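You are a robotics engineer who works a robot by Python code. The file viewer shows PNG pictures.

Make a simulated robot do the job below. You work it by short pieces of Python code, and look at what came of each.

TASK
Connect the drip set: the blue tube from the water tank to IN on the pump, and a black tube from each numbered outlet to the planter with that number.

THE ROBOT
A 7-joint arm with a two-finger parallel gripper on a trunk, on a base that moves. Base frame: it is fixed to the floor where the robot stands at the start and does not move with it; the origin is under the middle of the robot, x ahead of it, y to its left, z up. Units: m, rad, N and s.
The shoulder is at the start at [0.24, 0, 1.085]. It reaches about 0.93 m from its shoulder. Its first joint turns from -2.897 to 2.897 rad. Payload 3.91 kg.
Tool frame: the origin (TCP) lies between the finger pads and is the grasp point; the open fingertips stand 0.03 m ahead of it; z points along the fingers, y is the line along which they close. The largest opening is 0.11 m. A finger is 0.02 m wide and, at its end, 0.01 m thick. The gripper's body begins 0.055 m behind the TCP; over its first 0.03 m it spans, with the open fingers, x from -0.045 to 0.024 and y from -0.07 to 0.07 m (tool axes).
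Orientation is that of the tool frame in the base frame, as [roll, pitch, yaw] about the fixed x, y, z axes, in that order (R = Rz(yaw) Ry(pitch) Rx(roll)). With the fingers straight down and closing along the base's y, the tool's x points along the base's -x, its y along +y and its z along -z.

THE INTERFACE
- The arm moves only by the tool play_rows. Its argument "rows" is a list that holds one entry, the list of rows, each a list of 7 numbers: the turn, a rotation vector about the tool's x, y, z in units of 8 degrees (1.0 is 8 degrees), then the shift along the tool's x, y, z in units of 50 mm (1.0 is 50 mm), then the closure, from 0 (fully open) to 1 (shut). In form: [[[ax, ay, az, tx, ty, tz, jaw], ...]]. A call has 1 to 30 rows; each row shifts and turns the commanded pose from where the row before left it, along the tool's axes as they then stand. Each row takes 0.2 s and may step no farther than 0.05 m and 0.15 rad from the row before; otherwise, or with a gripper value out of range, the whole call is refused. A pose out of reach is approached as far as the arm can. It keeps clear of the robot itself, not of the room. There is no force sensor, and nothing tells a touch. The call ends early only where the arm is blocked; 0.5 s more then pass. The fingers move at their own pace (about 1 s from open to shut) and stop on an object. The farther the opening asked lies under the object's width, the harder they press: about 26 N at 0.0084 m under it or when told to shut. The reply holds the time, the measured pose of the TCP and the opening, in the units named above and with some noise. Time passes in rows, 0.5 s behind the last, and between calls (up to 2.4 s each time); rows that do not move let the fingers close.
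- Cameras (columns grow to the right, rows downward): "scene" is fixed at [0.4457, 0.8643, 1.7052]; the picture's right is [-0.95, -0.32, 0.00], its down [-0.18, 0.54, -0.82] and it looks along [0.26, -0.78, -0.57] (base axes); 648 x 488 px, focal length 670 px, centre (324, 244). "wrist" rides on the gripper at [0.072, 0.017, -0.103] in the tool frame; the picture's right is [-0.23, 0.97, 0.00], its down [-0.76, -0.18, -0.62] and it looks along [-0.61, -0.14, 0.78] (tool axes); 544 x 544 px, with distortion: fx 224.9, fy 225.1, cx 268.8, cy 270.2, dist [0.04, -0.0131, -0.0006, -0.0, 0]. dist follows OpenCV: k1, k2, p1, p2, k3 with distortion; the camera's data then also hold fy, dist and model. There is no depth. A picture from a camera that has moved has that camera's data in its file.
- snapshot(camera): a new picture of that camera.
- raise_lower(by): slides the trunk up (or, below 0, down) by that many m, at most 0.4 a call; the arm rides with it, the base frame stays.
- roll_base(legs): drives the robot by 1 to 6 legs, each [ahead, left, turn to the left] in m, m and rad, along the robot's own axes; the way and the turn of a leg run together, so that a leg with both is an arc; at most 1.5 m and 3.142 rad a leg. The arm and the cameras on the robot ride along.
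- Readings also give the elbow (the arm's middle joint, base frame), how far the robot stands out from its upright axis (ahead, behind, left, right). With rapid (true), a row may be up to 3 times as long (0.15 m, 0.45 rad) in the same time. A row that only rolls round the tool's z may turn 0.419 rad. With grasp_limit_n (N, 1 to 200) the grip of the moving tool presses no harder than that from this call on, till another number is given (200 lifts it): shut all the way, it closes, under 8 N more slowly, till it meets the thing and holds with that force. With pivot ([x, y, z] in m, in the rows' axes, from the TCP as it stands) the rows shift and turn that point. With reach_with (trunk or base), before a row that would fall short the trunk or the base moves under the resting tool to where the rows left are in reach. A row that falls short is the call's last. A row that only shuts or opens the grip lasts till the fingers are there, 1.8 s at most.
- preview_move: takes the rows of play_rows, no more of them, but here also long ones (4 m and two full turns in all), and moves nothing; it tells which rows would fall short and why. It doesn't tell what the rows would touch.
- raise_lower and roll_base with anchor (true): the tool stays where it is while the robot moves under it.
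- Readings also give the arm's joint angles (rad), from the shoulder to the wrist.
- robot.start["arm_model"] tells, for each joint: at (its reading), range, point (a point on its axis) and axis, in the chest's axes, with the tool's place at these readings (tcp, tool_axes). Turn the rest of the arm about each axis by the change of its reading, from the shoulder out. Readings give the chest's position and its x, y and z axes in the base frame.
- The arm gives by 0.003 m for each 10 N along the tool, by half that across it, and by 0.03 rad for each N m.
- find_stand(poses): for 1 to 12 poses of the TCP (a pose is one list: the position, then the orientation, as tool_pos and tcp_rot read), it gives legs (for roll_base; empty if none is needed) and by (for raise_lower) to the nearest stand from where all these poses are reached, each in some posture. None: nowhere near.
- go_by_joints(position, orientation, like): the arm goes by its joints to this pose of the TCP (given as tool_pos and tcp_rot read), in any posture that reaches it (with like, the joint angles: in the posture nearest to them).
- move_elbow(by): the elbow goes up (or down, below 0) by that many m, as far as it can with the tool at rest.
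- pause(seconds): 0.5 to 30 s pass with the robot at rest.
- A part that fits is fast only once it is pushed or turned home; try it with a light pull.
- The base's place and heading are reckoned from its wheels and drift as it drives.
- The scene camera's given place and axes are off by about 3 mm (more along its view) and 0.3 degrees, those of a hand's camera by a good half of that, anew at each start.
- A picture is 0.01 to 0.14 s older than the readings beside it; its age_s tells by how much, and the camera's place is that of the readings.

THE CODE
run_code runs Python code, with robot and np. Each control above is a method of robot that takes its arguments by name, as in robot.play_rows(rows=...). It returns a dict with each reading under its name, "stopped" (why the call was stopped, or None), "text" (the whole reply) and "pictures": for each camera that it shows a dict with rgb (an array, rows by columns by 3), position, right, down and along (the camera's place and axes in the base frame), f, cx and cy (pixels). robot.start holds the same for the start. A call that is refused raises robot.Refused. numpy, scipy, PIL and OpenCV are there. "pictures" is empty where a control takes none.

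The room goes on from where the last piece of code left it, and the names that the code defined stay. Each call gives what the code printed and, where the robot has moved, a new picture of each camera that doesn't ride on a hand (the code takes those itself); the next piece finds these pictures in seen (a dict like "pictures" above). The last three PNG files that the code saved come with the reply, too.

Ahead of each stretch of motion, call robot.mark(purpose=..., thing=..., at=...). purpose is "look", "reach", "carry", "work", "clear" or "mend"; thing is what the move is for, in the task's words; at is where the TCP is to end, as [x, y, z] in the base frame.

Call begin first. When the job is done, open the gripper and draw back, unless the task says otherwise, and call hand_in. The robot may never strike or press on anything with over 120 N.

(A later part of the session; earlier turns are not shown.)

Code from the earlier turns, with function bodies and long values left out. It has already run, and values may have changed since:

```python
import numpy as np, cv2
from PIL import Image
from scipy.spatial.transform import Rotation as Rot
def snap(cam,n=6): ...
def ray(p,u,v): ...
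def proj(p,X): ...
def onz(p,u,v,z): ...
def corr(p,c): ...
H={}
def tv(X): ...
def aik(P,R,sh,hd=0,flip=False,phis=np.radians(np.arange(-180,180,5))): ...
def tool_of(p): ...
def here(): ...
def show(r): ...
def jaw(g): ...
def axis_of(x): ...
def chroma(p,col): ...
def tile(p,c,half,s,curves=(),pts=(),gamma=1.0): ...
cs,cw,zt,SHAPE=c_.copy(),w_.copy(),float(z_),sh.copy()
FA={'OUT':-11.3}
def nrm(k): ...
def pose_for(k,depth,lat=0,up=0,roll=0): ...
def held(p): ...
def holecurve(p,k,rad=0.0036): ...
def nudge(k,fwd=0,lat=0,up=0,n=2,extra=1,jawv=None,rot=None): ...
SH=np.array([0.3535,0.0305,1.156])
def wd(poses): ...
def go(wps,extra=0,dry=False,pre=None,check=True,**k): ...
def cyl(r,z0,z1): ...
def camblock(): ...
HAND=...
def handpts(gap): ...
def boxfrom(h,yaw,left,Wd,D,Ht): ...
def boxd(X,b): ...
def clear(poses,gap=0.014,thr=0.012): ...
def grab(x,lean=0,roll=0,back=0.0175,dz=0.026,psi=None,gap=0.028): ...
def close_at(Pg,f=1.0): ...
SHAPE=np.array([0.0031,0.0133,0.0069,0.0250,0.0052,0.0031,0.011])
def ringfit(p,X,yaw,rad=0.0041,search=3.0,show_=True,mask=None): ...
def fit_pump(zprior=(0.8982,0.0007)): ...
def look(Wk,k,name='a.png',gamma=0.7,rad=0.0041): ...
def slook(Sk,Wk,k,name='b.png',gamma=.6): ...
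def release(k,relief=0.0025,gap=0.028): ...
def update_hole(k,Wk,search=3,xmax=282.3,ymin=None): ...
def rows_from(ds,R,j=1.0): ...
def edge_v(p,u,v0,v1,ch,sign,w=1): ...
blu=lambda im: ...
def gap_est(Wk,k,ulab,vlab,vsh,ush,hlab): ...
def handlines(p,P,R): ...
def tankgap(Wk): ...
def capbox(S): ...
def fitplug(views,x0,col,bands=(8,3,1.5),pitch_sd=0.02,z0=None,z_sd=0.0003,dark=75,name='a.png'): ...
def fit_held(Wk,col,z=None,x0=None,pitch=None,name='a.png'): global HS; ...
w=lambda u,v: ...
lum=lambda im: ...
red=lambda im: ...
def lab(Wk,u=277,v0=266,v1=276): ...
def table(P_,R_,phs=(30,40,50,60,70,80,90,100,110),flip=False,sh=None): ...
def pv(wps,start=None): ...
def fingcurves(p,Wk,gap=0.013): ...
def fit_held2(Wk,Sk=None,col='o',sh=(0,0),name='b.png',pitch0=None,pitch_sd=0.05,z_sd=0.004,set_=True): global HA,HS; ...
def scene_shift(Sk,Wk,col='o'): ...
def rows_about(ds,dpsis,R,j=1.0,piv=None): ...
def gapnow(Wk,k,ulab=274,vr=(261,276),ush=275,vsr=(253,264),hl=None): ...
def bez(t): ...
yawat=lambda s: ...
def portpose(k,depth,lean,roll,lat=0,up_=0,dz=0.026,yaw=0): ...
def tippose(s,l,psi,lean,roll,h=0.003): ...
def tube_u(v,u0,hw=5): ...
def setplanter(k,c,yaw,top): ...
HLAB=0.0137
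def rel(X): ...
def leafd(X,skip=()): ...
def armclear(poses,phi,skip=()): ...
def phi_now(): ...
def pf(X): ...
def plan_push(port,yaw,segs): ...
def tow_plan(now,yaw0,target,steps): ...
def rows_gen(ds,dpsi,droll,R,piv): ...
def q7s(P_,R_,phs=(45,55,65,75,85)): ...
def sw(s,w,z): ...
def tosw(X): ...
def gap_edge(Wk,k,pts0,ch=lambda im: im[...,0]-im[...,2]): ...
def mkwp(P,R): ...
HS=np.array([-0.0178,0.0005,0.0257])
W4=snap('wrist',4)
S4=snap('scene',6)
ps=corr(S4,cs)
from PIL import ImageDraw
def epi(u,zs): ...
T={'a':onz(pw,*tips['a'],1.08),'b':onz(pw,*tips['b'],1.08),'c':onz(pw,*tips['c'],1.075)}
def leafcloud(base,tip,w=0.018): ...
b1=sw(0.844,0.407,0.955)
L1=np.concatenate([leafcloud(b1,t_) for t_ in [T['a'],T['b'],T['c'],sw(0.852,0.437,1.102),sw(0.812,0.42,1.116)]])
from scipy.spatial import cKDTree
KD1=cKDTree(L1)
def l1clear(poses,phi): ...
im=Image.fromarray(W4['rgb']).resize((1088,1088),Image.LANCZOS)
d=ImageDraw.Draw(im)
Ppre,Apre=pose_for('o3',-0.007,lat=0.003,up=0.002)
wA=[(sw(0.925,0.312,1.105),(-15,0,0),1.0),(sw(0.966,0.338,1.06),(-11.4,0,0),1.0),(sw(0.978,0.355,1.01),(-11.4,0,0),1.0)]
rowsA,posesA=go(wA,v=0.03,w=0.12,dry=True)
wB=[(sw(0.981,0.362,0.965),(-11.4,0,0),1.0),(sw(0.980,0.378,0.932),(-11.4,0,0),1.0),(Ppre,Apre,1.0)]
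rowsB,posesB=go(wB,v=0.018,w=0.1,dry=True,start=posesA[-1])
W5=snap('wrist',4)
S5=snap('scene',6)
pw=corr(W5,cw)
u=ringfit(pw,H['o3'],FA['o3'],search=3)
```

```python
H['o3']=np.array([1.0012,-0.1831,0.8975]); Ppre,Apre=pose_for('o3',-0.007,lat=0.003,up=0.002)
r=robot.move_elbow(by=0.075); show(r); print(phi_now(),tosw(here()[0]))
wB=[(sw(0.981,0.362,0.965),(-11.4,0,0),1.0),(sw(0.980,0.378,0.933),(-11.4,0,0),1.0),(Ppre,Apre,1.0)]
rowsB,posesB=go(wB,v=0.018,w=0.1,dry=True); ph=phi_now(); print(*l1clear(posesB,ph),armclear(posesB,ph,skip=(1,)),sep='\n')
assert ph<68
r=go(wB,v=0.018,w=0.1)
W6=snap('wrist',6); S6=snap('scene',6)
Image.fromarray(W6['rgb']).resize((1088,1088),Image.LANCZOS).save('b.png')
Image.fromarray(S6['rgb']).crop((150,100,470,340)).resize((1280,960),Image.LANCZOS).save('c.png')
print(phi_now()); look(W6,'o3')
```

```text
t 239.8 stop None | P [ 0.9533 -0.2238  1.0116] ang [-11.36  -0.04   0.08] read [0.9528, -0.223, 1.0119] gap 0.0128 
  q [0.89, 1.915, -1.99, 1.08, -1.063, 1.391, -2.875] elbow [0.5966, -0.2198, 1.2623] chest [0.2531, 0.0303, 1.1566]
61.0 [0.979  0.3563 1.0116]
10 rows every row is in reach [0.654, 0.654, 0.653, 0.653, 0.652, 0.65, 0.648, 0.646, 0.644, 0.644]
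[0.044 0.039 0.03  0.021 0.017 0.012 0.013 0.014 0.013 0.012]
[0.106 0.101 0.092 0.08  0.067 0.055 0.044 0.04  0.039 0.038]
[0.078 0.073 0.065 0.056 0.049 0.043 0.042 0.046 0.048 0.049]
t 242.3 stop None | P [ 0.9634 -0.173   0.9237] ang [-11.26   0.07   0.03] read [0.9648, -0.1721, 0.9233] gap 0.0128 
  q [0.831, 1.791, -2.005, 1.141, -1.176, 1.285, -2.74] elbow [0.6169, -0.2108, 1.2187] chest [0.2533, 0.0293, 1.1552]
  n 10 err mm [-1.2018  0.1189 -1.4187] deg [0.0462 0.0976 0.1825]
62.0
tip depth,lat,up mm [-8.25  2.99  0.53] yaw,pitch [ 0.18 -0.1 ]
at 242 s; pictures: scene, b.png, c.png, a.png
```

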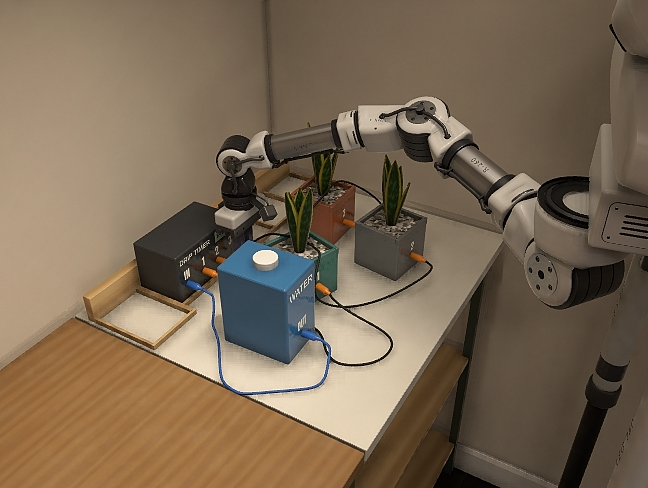

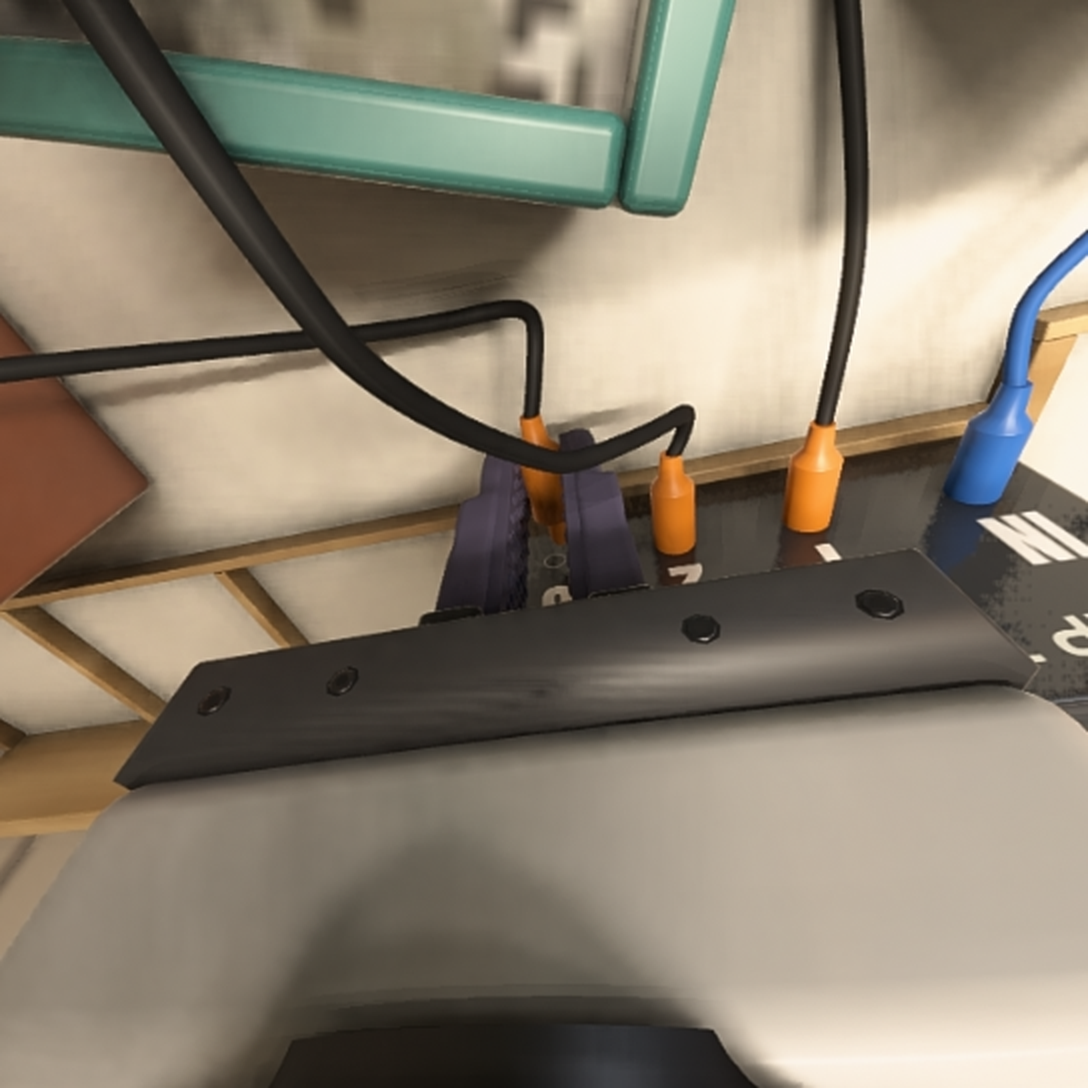

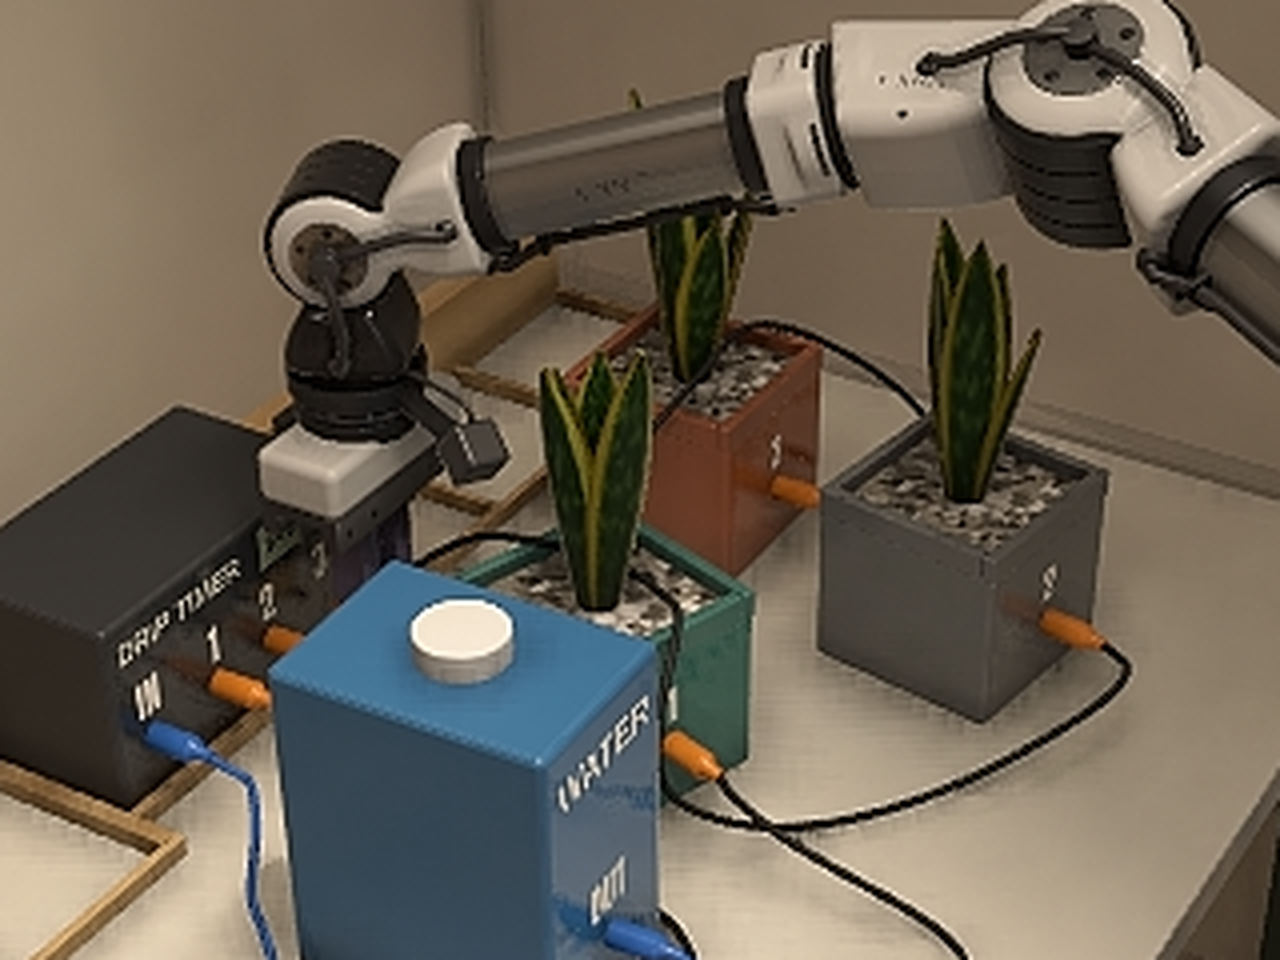

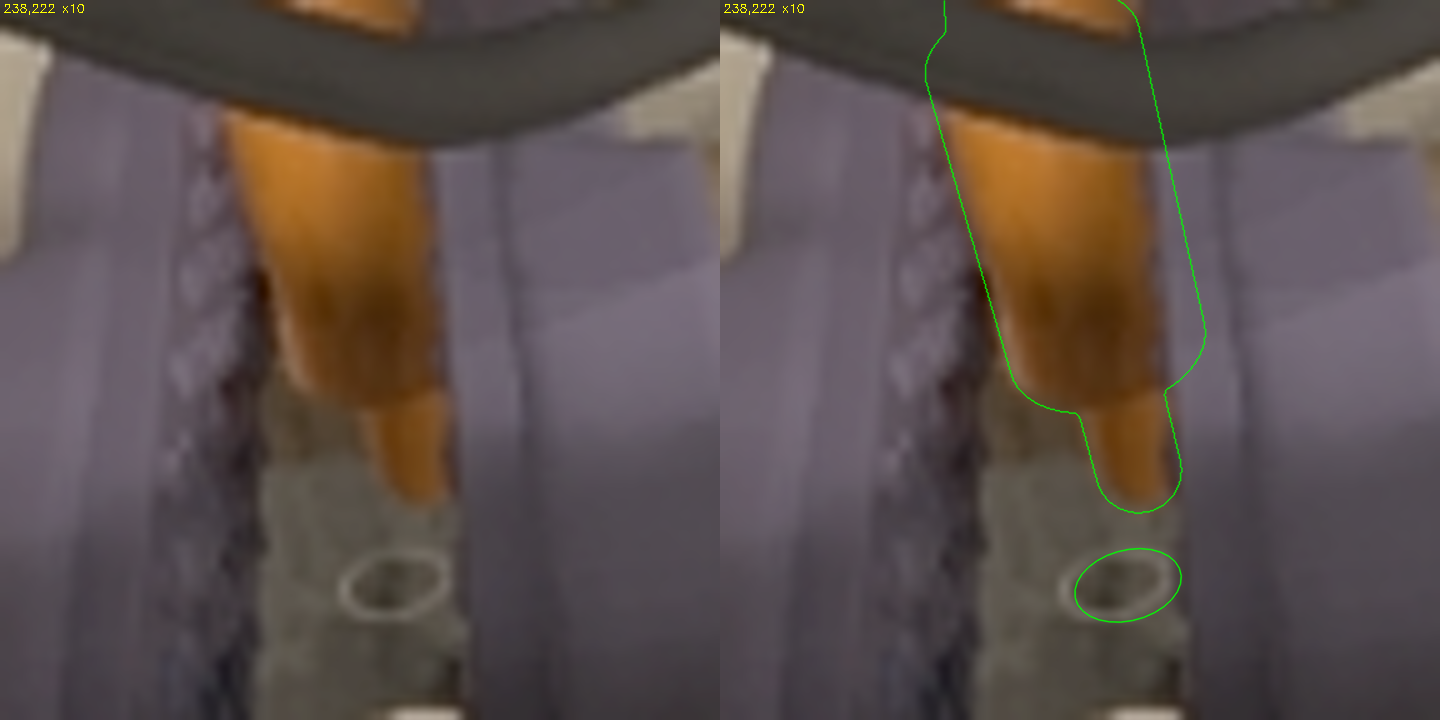

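```python
pw=corr(W6,cw); u=ringfit(pw,H['o3'],FA['o3'],search=3); X=onz(pw,*u,0.8975); print(X,H['o3'])
# face plane from two other views
o1_,d1_=ray(pw,*u); p5=corr(W5,cw); u5=ringfit(p5,H['o3'],FA['o3'],search=3); o2_,d2_=ray(p5,*u5)
t_=np.linalg.lstsq(np.c_[d1_,-d2_],o2_-o1_,rcond=None)[0]; print('triang',o1_+d1_*t_[0],o2_+d2_*t_[1])
H['o3']=X.copy()
HS0=HS.copy(); 
import builtins
def tipv(Wk):
    p=corr(Wk,cw); return edge_v(p,280,266,278,lambda im: im[...,0]-im[...,2],-1), edge_v(p,273,257,268,lambda im: im[...,0]-im[...,2],-1)
print('tip/shoulder v',tipv(W6))
x=held(W6); print('model tip',proj(pw,x[:3]+axis_of(x)*0.013))
look(W6,'o3'); print(tool_of(W6)[0],here()[0])
print(SHAPE)
```

```text
ring [276.8843 279.8772] shift [-1.4 -0.1] score 20.7
[ 1.0007 -0.184   0.8975] [ 1.0012 -0.1831  0.8975]
  ring [325.6119 215.4268] shift [0.5 0.2] score 16.1
triang [ 0.9995 -0.1836  0.8989] [ 1.0006 -0.1828  0.8995]
tip/shoulder v (np.float64(271.7500000000013), np.float64(266.6500000000022))
model tip [[280.1028 271.4344]]
tip depth,lat,up mm [-7.92  4.    0.53] yaw,pitch [ 0.18 -0.1 ]
[ 0.9634 -0.173   0.9237] [ 0.9634 -0.173   0.9237]
[0.0031 0.0133 0.0069 0.025  0.0052 0.0031 0.011 ]
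at 242 s; pictures: a.png
```

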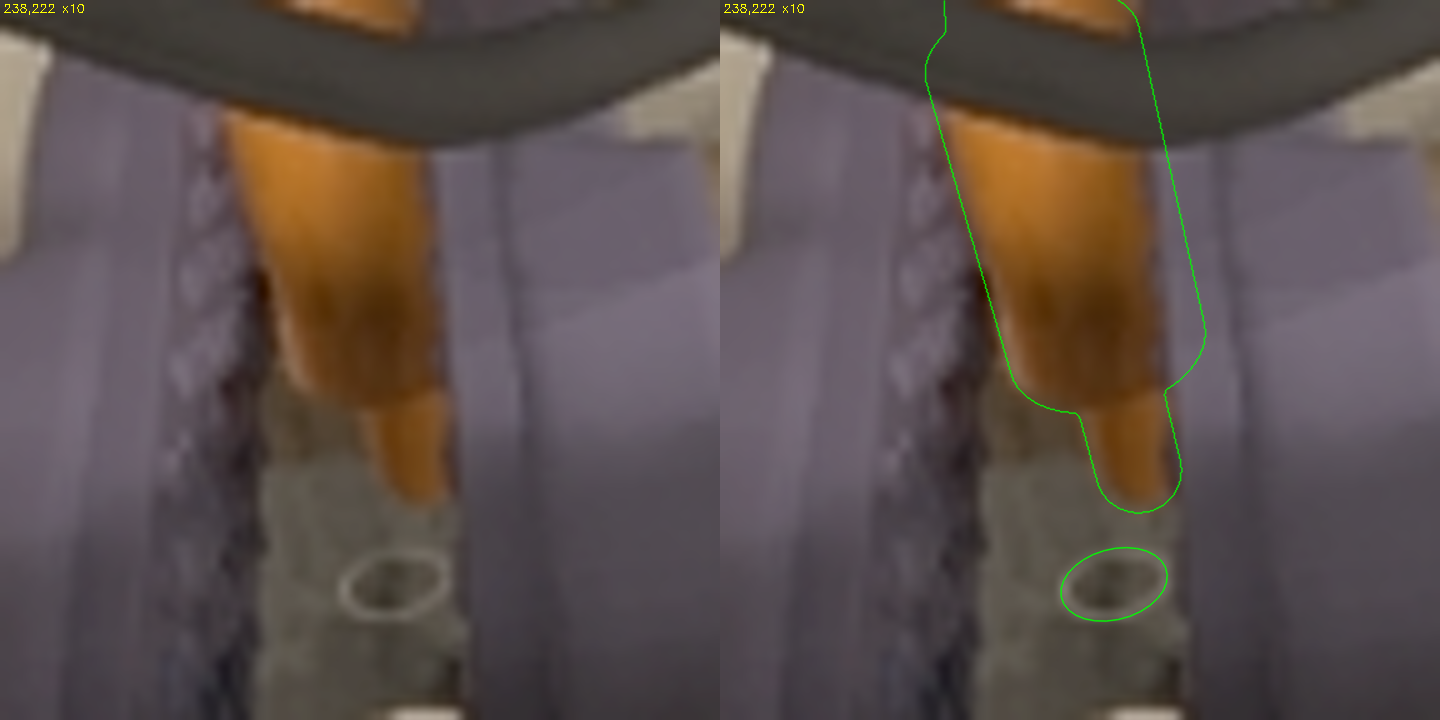

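```python
HS=np.array([-0.0171,0.0005,0.0253])
robot.mark(purpose='work',thing='black tube plug into outlet 3',at=[float(v) for v in pose_for('o3',0.013)[0]])
r=nudge('o3',0.0065,-0.004,-0.0005,n=3)
W7=snap('wrist',6); pw=corr(W7,cw)
u=update_hole('o3',W7); print(onz(pw,*u,0.8975),H['o3']); look(W7,'o3')
```

```text
t 243.2 stop None | P [ 0.9682 -0.1791  0.9242] ang [-11.22   0.01   0.08] read [0.9705, -0.1778, 0.9248] gap 0.0128 
  q [0.819, 1.778, -2.004, 1.1, -1.175, 1.297, -2.765] elbow [0.6217, -0.2086, 1.2141] chest [0.2533, 0.0293, 1.1552]
  asked [ 6.5 -4.  -0.5] moved [ 5.94 -4.96  0.51] rot [0.06 0.05 0.05]
  ring [282.4841 272.9358] shift [0.7 0.5] score 23.8
[ 1.0013 -0.1837  0.8975] [ 1.0011 -0.1837  0.8978]
tip depth,lat,up mm [-3.08 -1.36  1.15] yaw,pitch [ 0.23 -0.16]
at 243 s; pictures: scene, a.png
```

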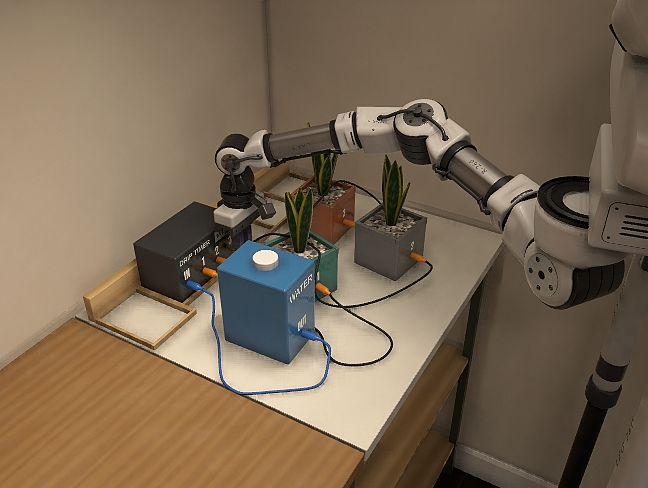

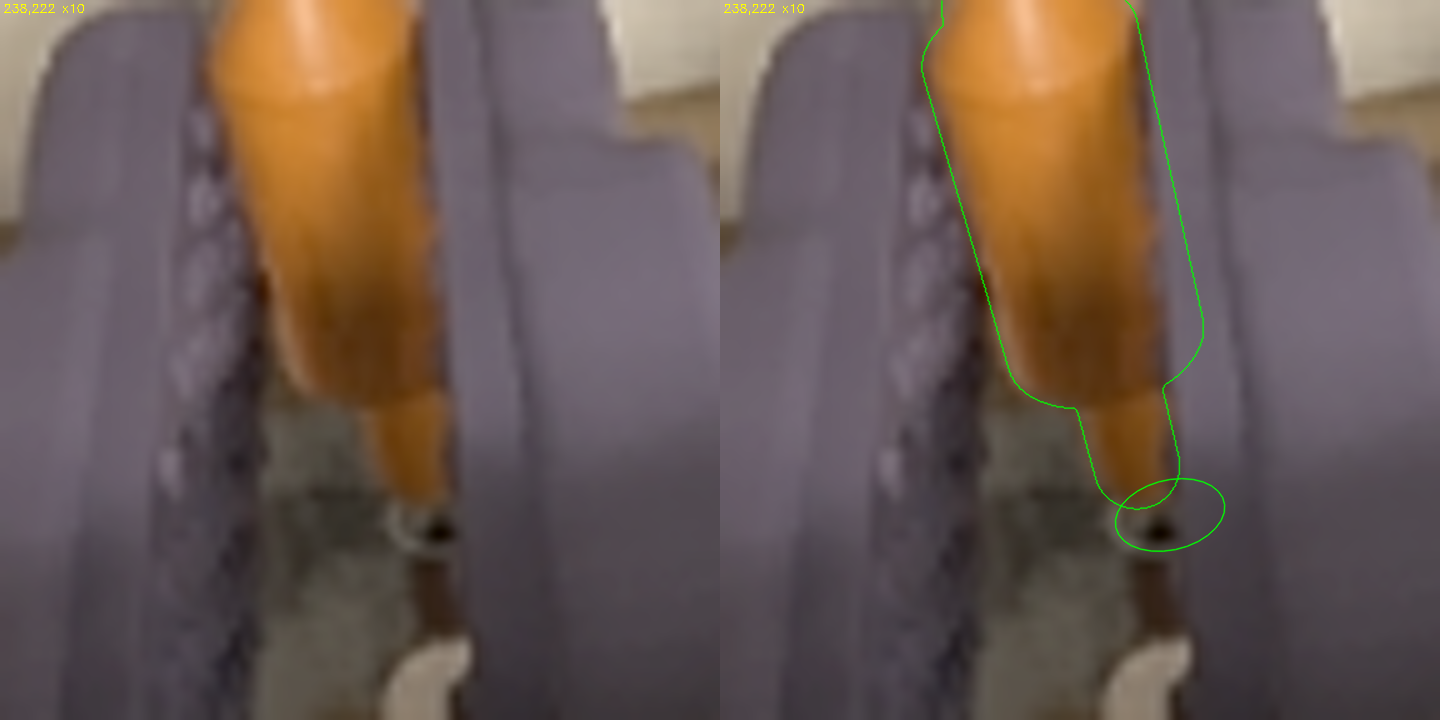

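```python
def cen(Wk,box):
    p=corr(Wk,cw); c=chroma(p,'o')[box[1]:box[3],box[0]:box[2]]; lo=np.median(c); hi=np.percentile(c,92); m=np.clip((c-lo)/(hi-lo)*2-0.5,0,1); yy,xx=np.mgrid[box[1]:box[3],box[0]:box[2]]
    return np.array([(m*xx).sum(),(m*yy).sum()])/m.sum()
def rel(Wk,u):
    p=corr(Wk,cw); P,R=tool_of(Wk); X=onz(p,*u,P[2]-0.0265)-P; n,l=nrm('o3'); return np.array([X@n,X@l])*1e3
for Wk in (W6,W7):
    a=cen(Wk,(318,215,365,284)); b=cen(Wk,(385,198,435,270)); print(a,rel(Wk,a),b,rel(Wk,b))
print(rel(W6,(276.88,279.88)),rel(W7,(282.48,272.94)))
Image.fromarray(np.hstack([tile(corr(Wk,cw),(281,274),14,24,gamma=0.55) for Wk in (W6,W7)])).save('a.png')
```

```text
[337.253  252.5451] [23.7433 41.8516] [407.2312 240.1874] [23.9722 86.2194]
[344.2059 243.6138] [17.4607 46.6196] [417.2678 230.7003] [17.9895 91.289 ]
[38.9845 -3.4349] [33.1954  2.0063]
at 243 s; pictures: a.png
```

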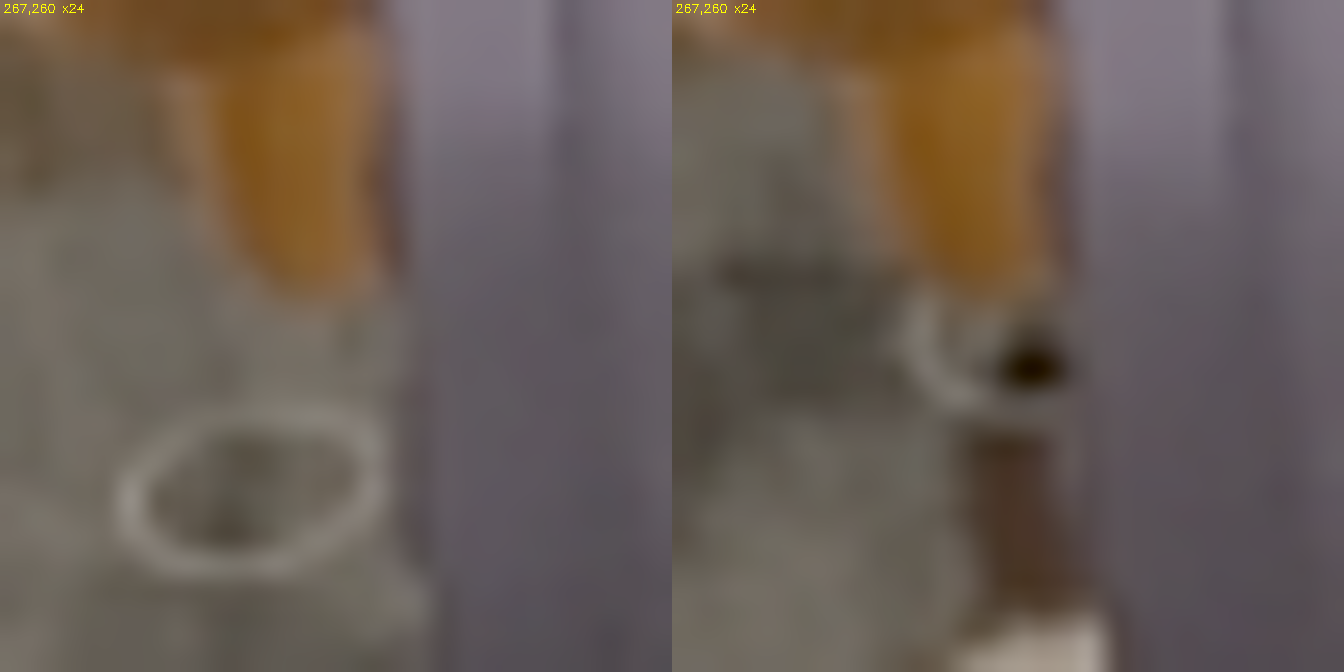

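```python
P,R=here(); n,l=nrm('o3')
ds=[n*0.001+l*0.0008+[0,0,-0.0002],n*0.002,n*0.0025,n*0.0025,n*0.002,n*0]
r=robot.play_rows(rows=[[[0,0,0,*map(float,R.T@d/0.05),1.0] for d in ds]]); show(r)
W8=snap('wrist',6); a=cen(W8,(325,200,372,275)); b=cen(W8,(400,180,455,255)); print(a,rel(W8,a),b,rel(W8,b)); print('rot',np.round(np.degrees(Rot.from_matrix(here()[1]@R.T).as_rotvec()),2))
look(W8,'o3')
```

```text
t 244.6 stop None | P [ 0.9786 -0.1799  0.924 ] ang [-11.4   -0.25   0.05] read [0.9792, -0.1785, 0.9249] gap 0.0128 
  q [0.787, 1.763, -2.004, 1.035, -1.173, 1.316, -2.789] elbow [0.627, -0.2018, 1.2086] chest [0.2531, 0.0293, 1.1552]
[342.6561 231.0363] [ 7.6708 45.7618] [418.5017 217.1234] [ 8.4562 90.2705]
rot [ 0.03  0.26 -0.18]
tip depth,lat,up mm [ 7.2  -0.24  0.79] yaw,pitch [ 0.05 -0.42]
at 245 s; pictures: scene, a.png
```

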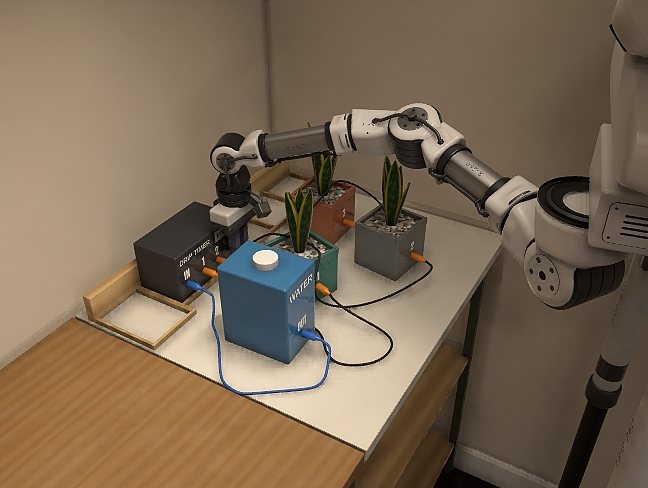

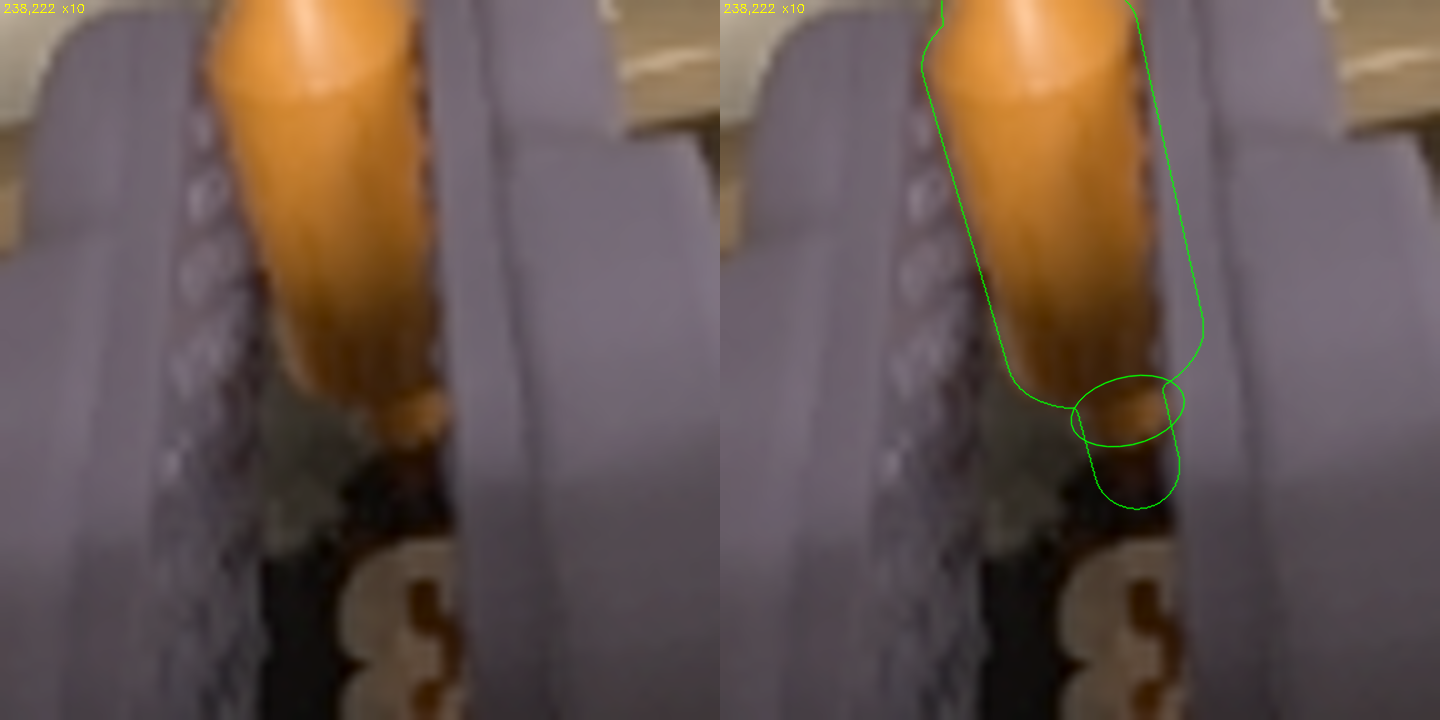

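```python
r=nudge('o3',0.0125,n=5)
W9=snap('wrist',6); a=cen(W9,(320,190,372,268)); b=cen(W9,(400,170,460,250)); print(a,rel(W9,a),b,rel(W9,b))
look(W9,'o3',gamma=0.5); print('HLAB',HLAB); 
try: gapnow(W9,'o3',ulab=277,vr=(263,276),ush=275,vsr=(255,266))
except Exception as e: print(e)
Image.fromarray(W9['rgb']).resize((1088,1088),Image.LANCZOS).save('b.png')
```

```text
t 245.9 stop None | P [ 0.9845 -0.1807  0.9248] ang [-11.42  -1.    -0.12] read [0.9857, -0.1795, 0.9234] gap 0.0128 
  q [0.75, 1.742, -2.004, 0.956, -1.168, 1.349, -2.824] elbow [0.6372, -0.1893, 1.1994] chest [0.2529, 0.0307, 1.1534]
  asked [12.5  0.   0. ] moved [5.94 0.42 0.83] rot [-0.02  0.77 -0.03]
[342.3821 221.5793] [ 0.5484 45.6352] [420.7825 206.276 ] [ 1.0211 90.0839]
tip depth,lat,up mm [12.81  0.09  1.23] yaw,pitch [ 0.02 -1.17]
HLAB 0.0137
  label 267.65 shoulder 255.00 gap 5.67 mm
at 246 s; pictures: scene, a.png, b.png
```

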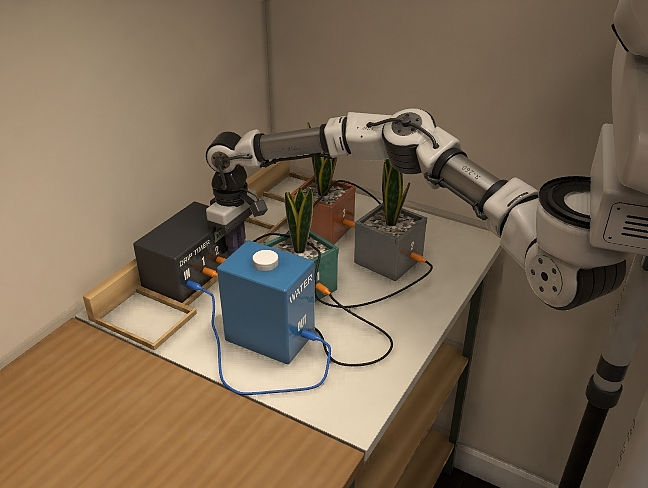

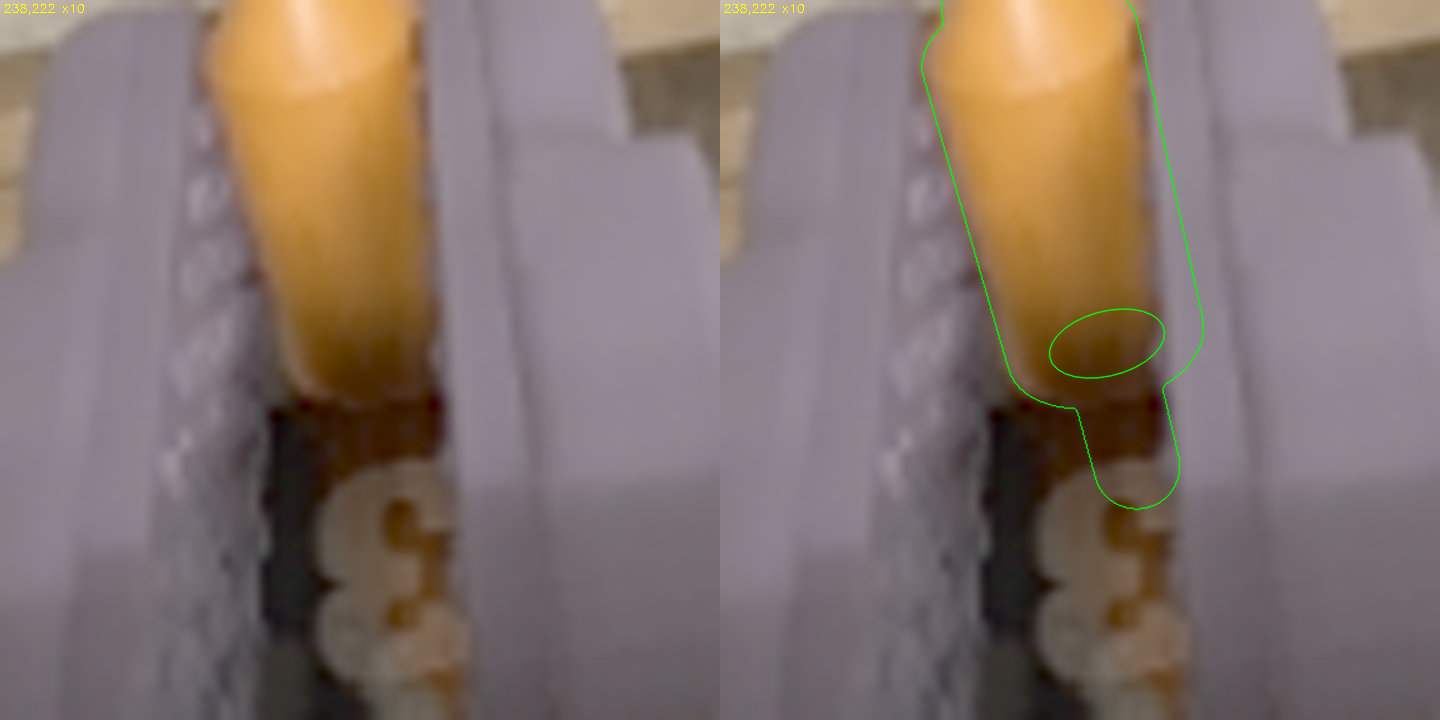

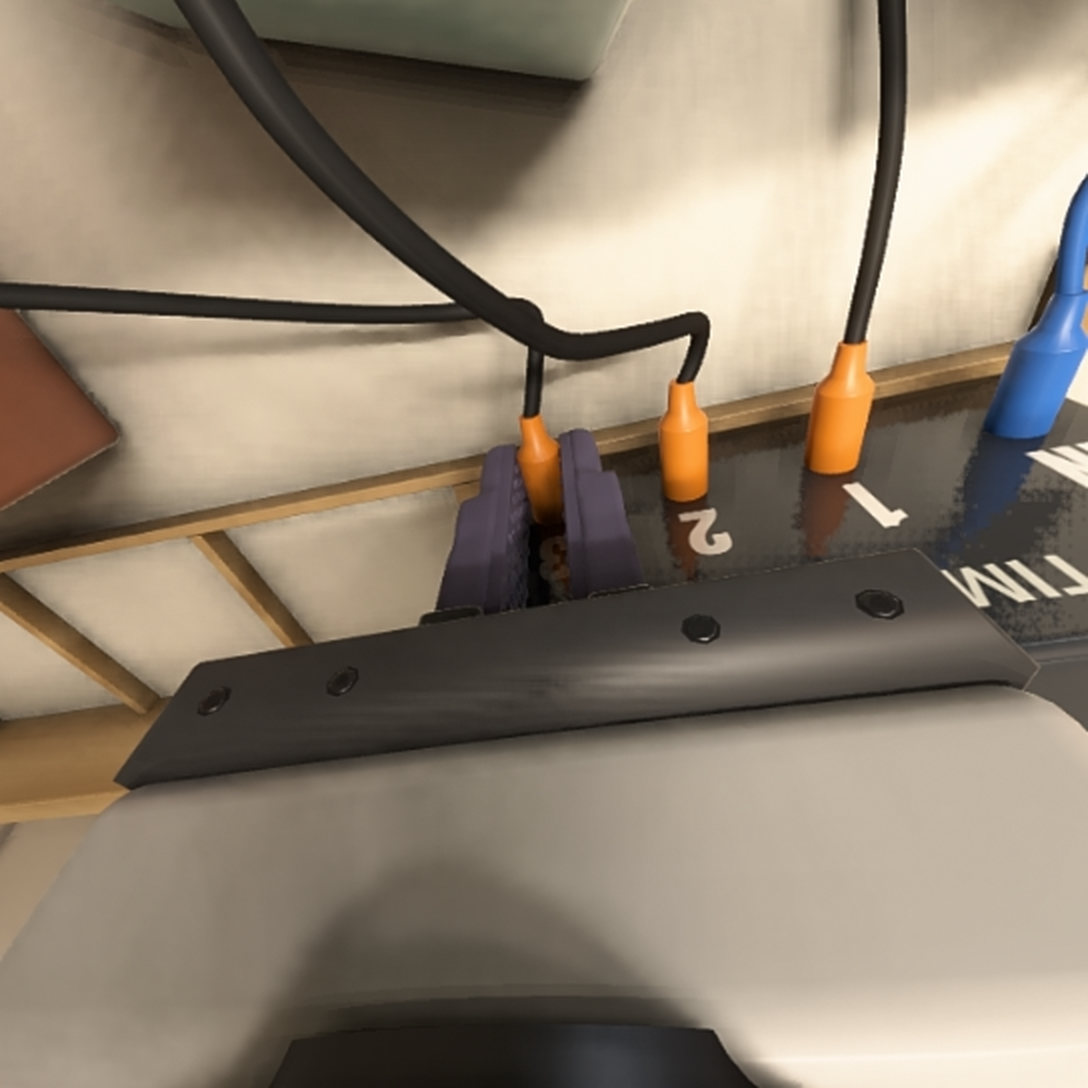

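```python
r=nudge('o3',-0.006,n=3)
W10=snap('wrist',6); a=cen(W10,(320,190,372,268)); print(a,rel(W10,a), 'label',edge_v(corr(W10,cw),277,263,276,lambda im: im[...,2],1))
Image.fromarray(np.hstack([tile(corr(Wk,cw),(274,258),30,12,gamma=0.5) for Wk in (W9,W10)])).save('a.png')
```

```text
t 246.8 stop None | P [ 0.9857 -0.1796  0.9235] ang [-11.4   -0.27  -0.03] read [0.9854, -0.1794, 0.923] gap 0.0125 
  q [0.766, 1.751, -2.002, 0.991, -1.173, 1.328, -2.808] elbow [0.6319, -0.1965, 1.2084] chest [0.2535, 0.0304, 1.1535]
  asked [-6.  0.  0.] moved [ 0.89  1.32 -1.32] rot [-0.06 -0.73  0.02]
[342.5484 221.6211] [ 0.9617 45.7922] label 268.3500000000012
at 247 s; pictures: scene, a.png
```

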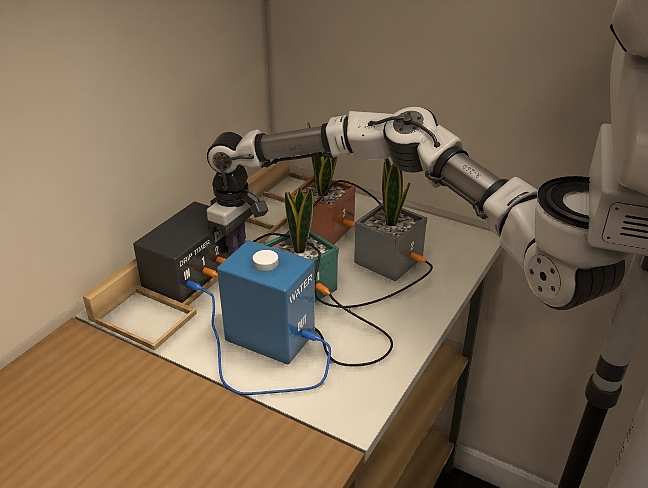

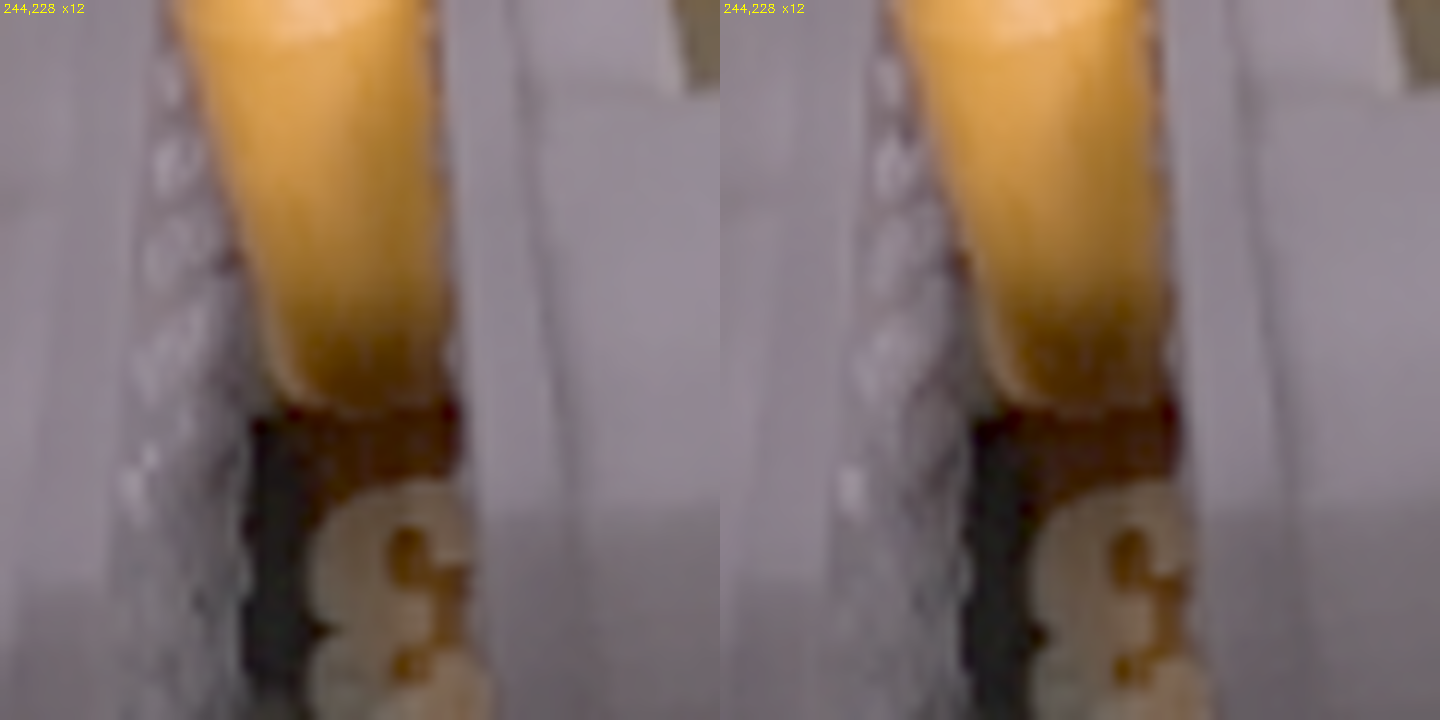

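```python
r=nudge('o3',-0.003,n=2)
W11=snap('wrist',6); a=cen(W11,(320,190,372,268)); print(a,rel(W11,a), 'label',edge_v(corr(W11,cw),277,263,276,lambda im: im[...,2],1))
Image.fromarray(np.hstack([tile(corr(Wk,cw),(274,258),30,12,gamma=0.5) for Wk in (W10,W11)])).save('a.png')
```

```text
t 247.5 stop None | P [ 0.9848 -0.1808  0.9238] ang [-11.43   0.13  -0.08] read [0.9852, -0.1794, 0.9229] gap 0.0125 
  q [0.773, 1.754, -2.002, 1.004, -1.176, 1.319, -2.801] elbow [0.6337, -0.1978, 1.205] chest [0.2538, 0.0304, 1.1534]
  asked [-3.  0.  0.] moved [-0.66 -1.42  0.32] rot [-0.13 -0.38 -0.03]
[342.637  221.7879] [ 1.2811 45.8135] label 268.4000000000012
at 248 s; pictures: scene, a.png
```

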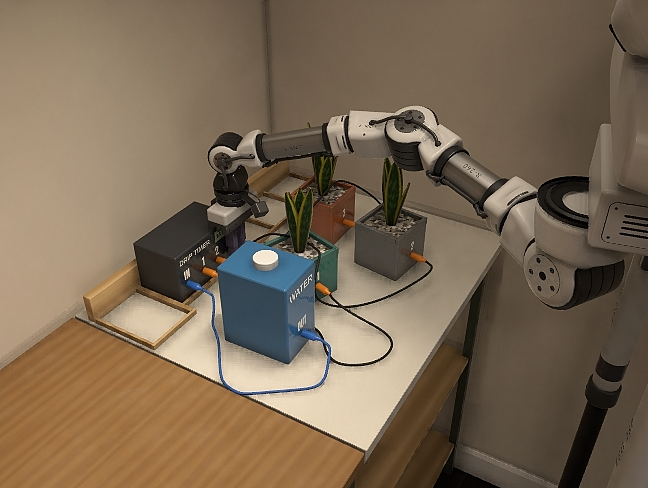

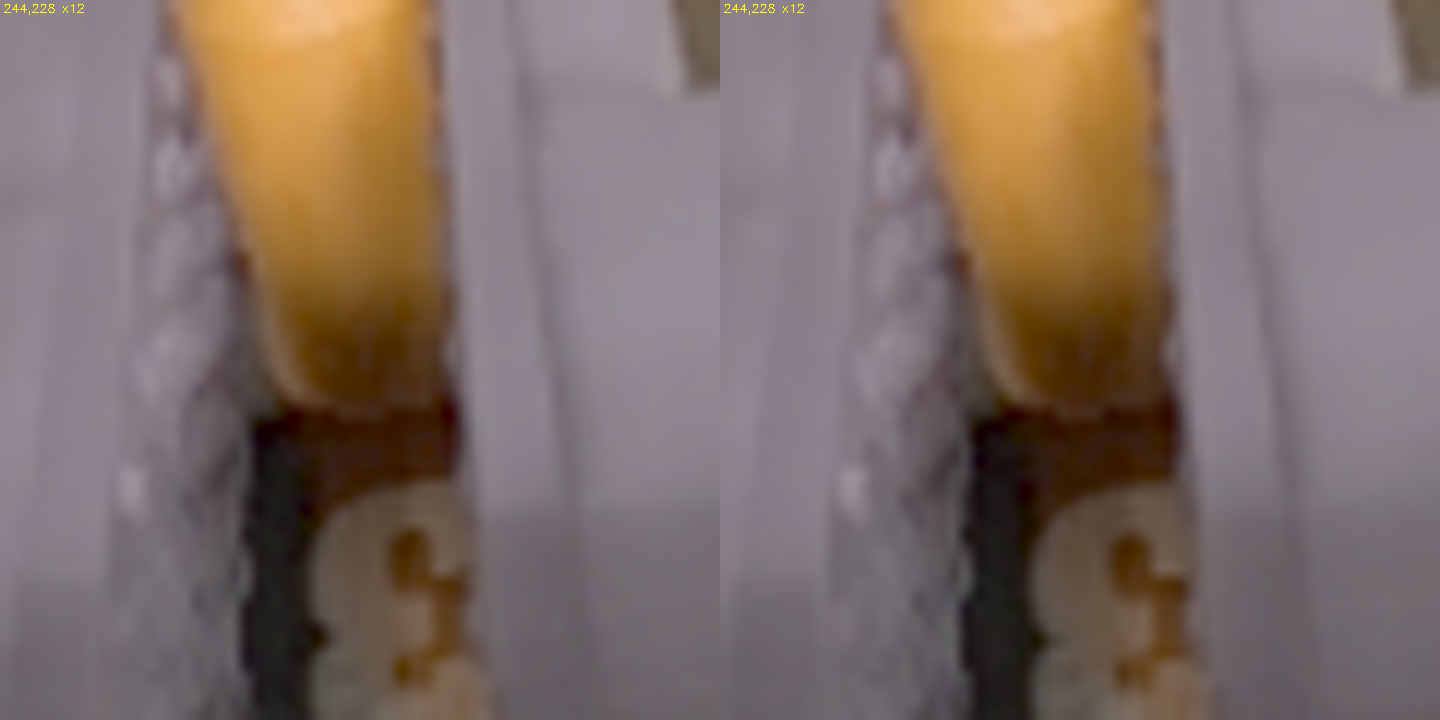

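```python
P,R=here(); Pend=np.array([0.64,-0.17,1.2])
robot.mark(purpose='clear',thing='black tube plug in outlet 3',at=[float(v) for v in P+[0,0,0.06]])
r=release('o3',relief=0.0022,gap=0.026)
P,R=here(); n,l=nrm('o3'); jo=jaw(0.026)
r=go([(P+[0,0,0.028]-n*0.001,(-11.4,0,0),jo),(P+[0,0,0.06]-n*0.004,(-11.4,0,0),jaw(0.04))],v=0.022)
W12=snap('wrist',6); S12=snap('scene',6)
Image.fromarray(W12['rgb']).crop((200,130,544,320)).resize((1376,760),Image.LANCZOS).point(lambda v:255*(v/255)**0.7).save('a.png')
Image.fromarray(S12['rgb']).crop((150,100,470,340)).resize((1280,960),Image.LANCZOS).save('b.png')
```

```text
t 248.6 stop None | P [ 0.9848 -0.1791  0.9241] ang [-11.33   0.09  -0.12] read [0.9856, -0.1787, 0.925] gap 0.0255 
  q [0.768, 1.752, -2.0, 1.0, -1.176, 1.319, -2.801] elbow [0.6343, -0.1944, 1.2048] chest [0.2535, 0.0306, 1.1535]
t 250.2 stop None | P [ 0.9799 -0.1785  0.9841] ang [-11.5    0.07   0.22] read [0.9819, -0.1787, 0.9832] gap 0.0399 
  q [0.796, 1.834, -1.95, 1.023, -1.14, 1.4, -2.801] elbow [0.6214, -0.1986, 1.2351] chest [0.2535, 0.0306, 1.1535]
  n 6 err mm [-0.9858 -0.1799 -0.032 ] deg [ 0.2024 -0.1117 -0.0987]
at 250 s; pictures: scene, a.png, b.png
```

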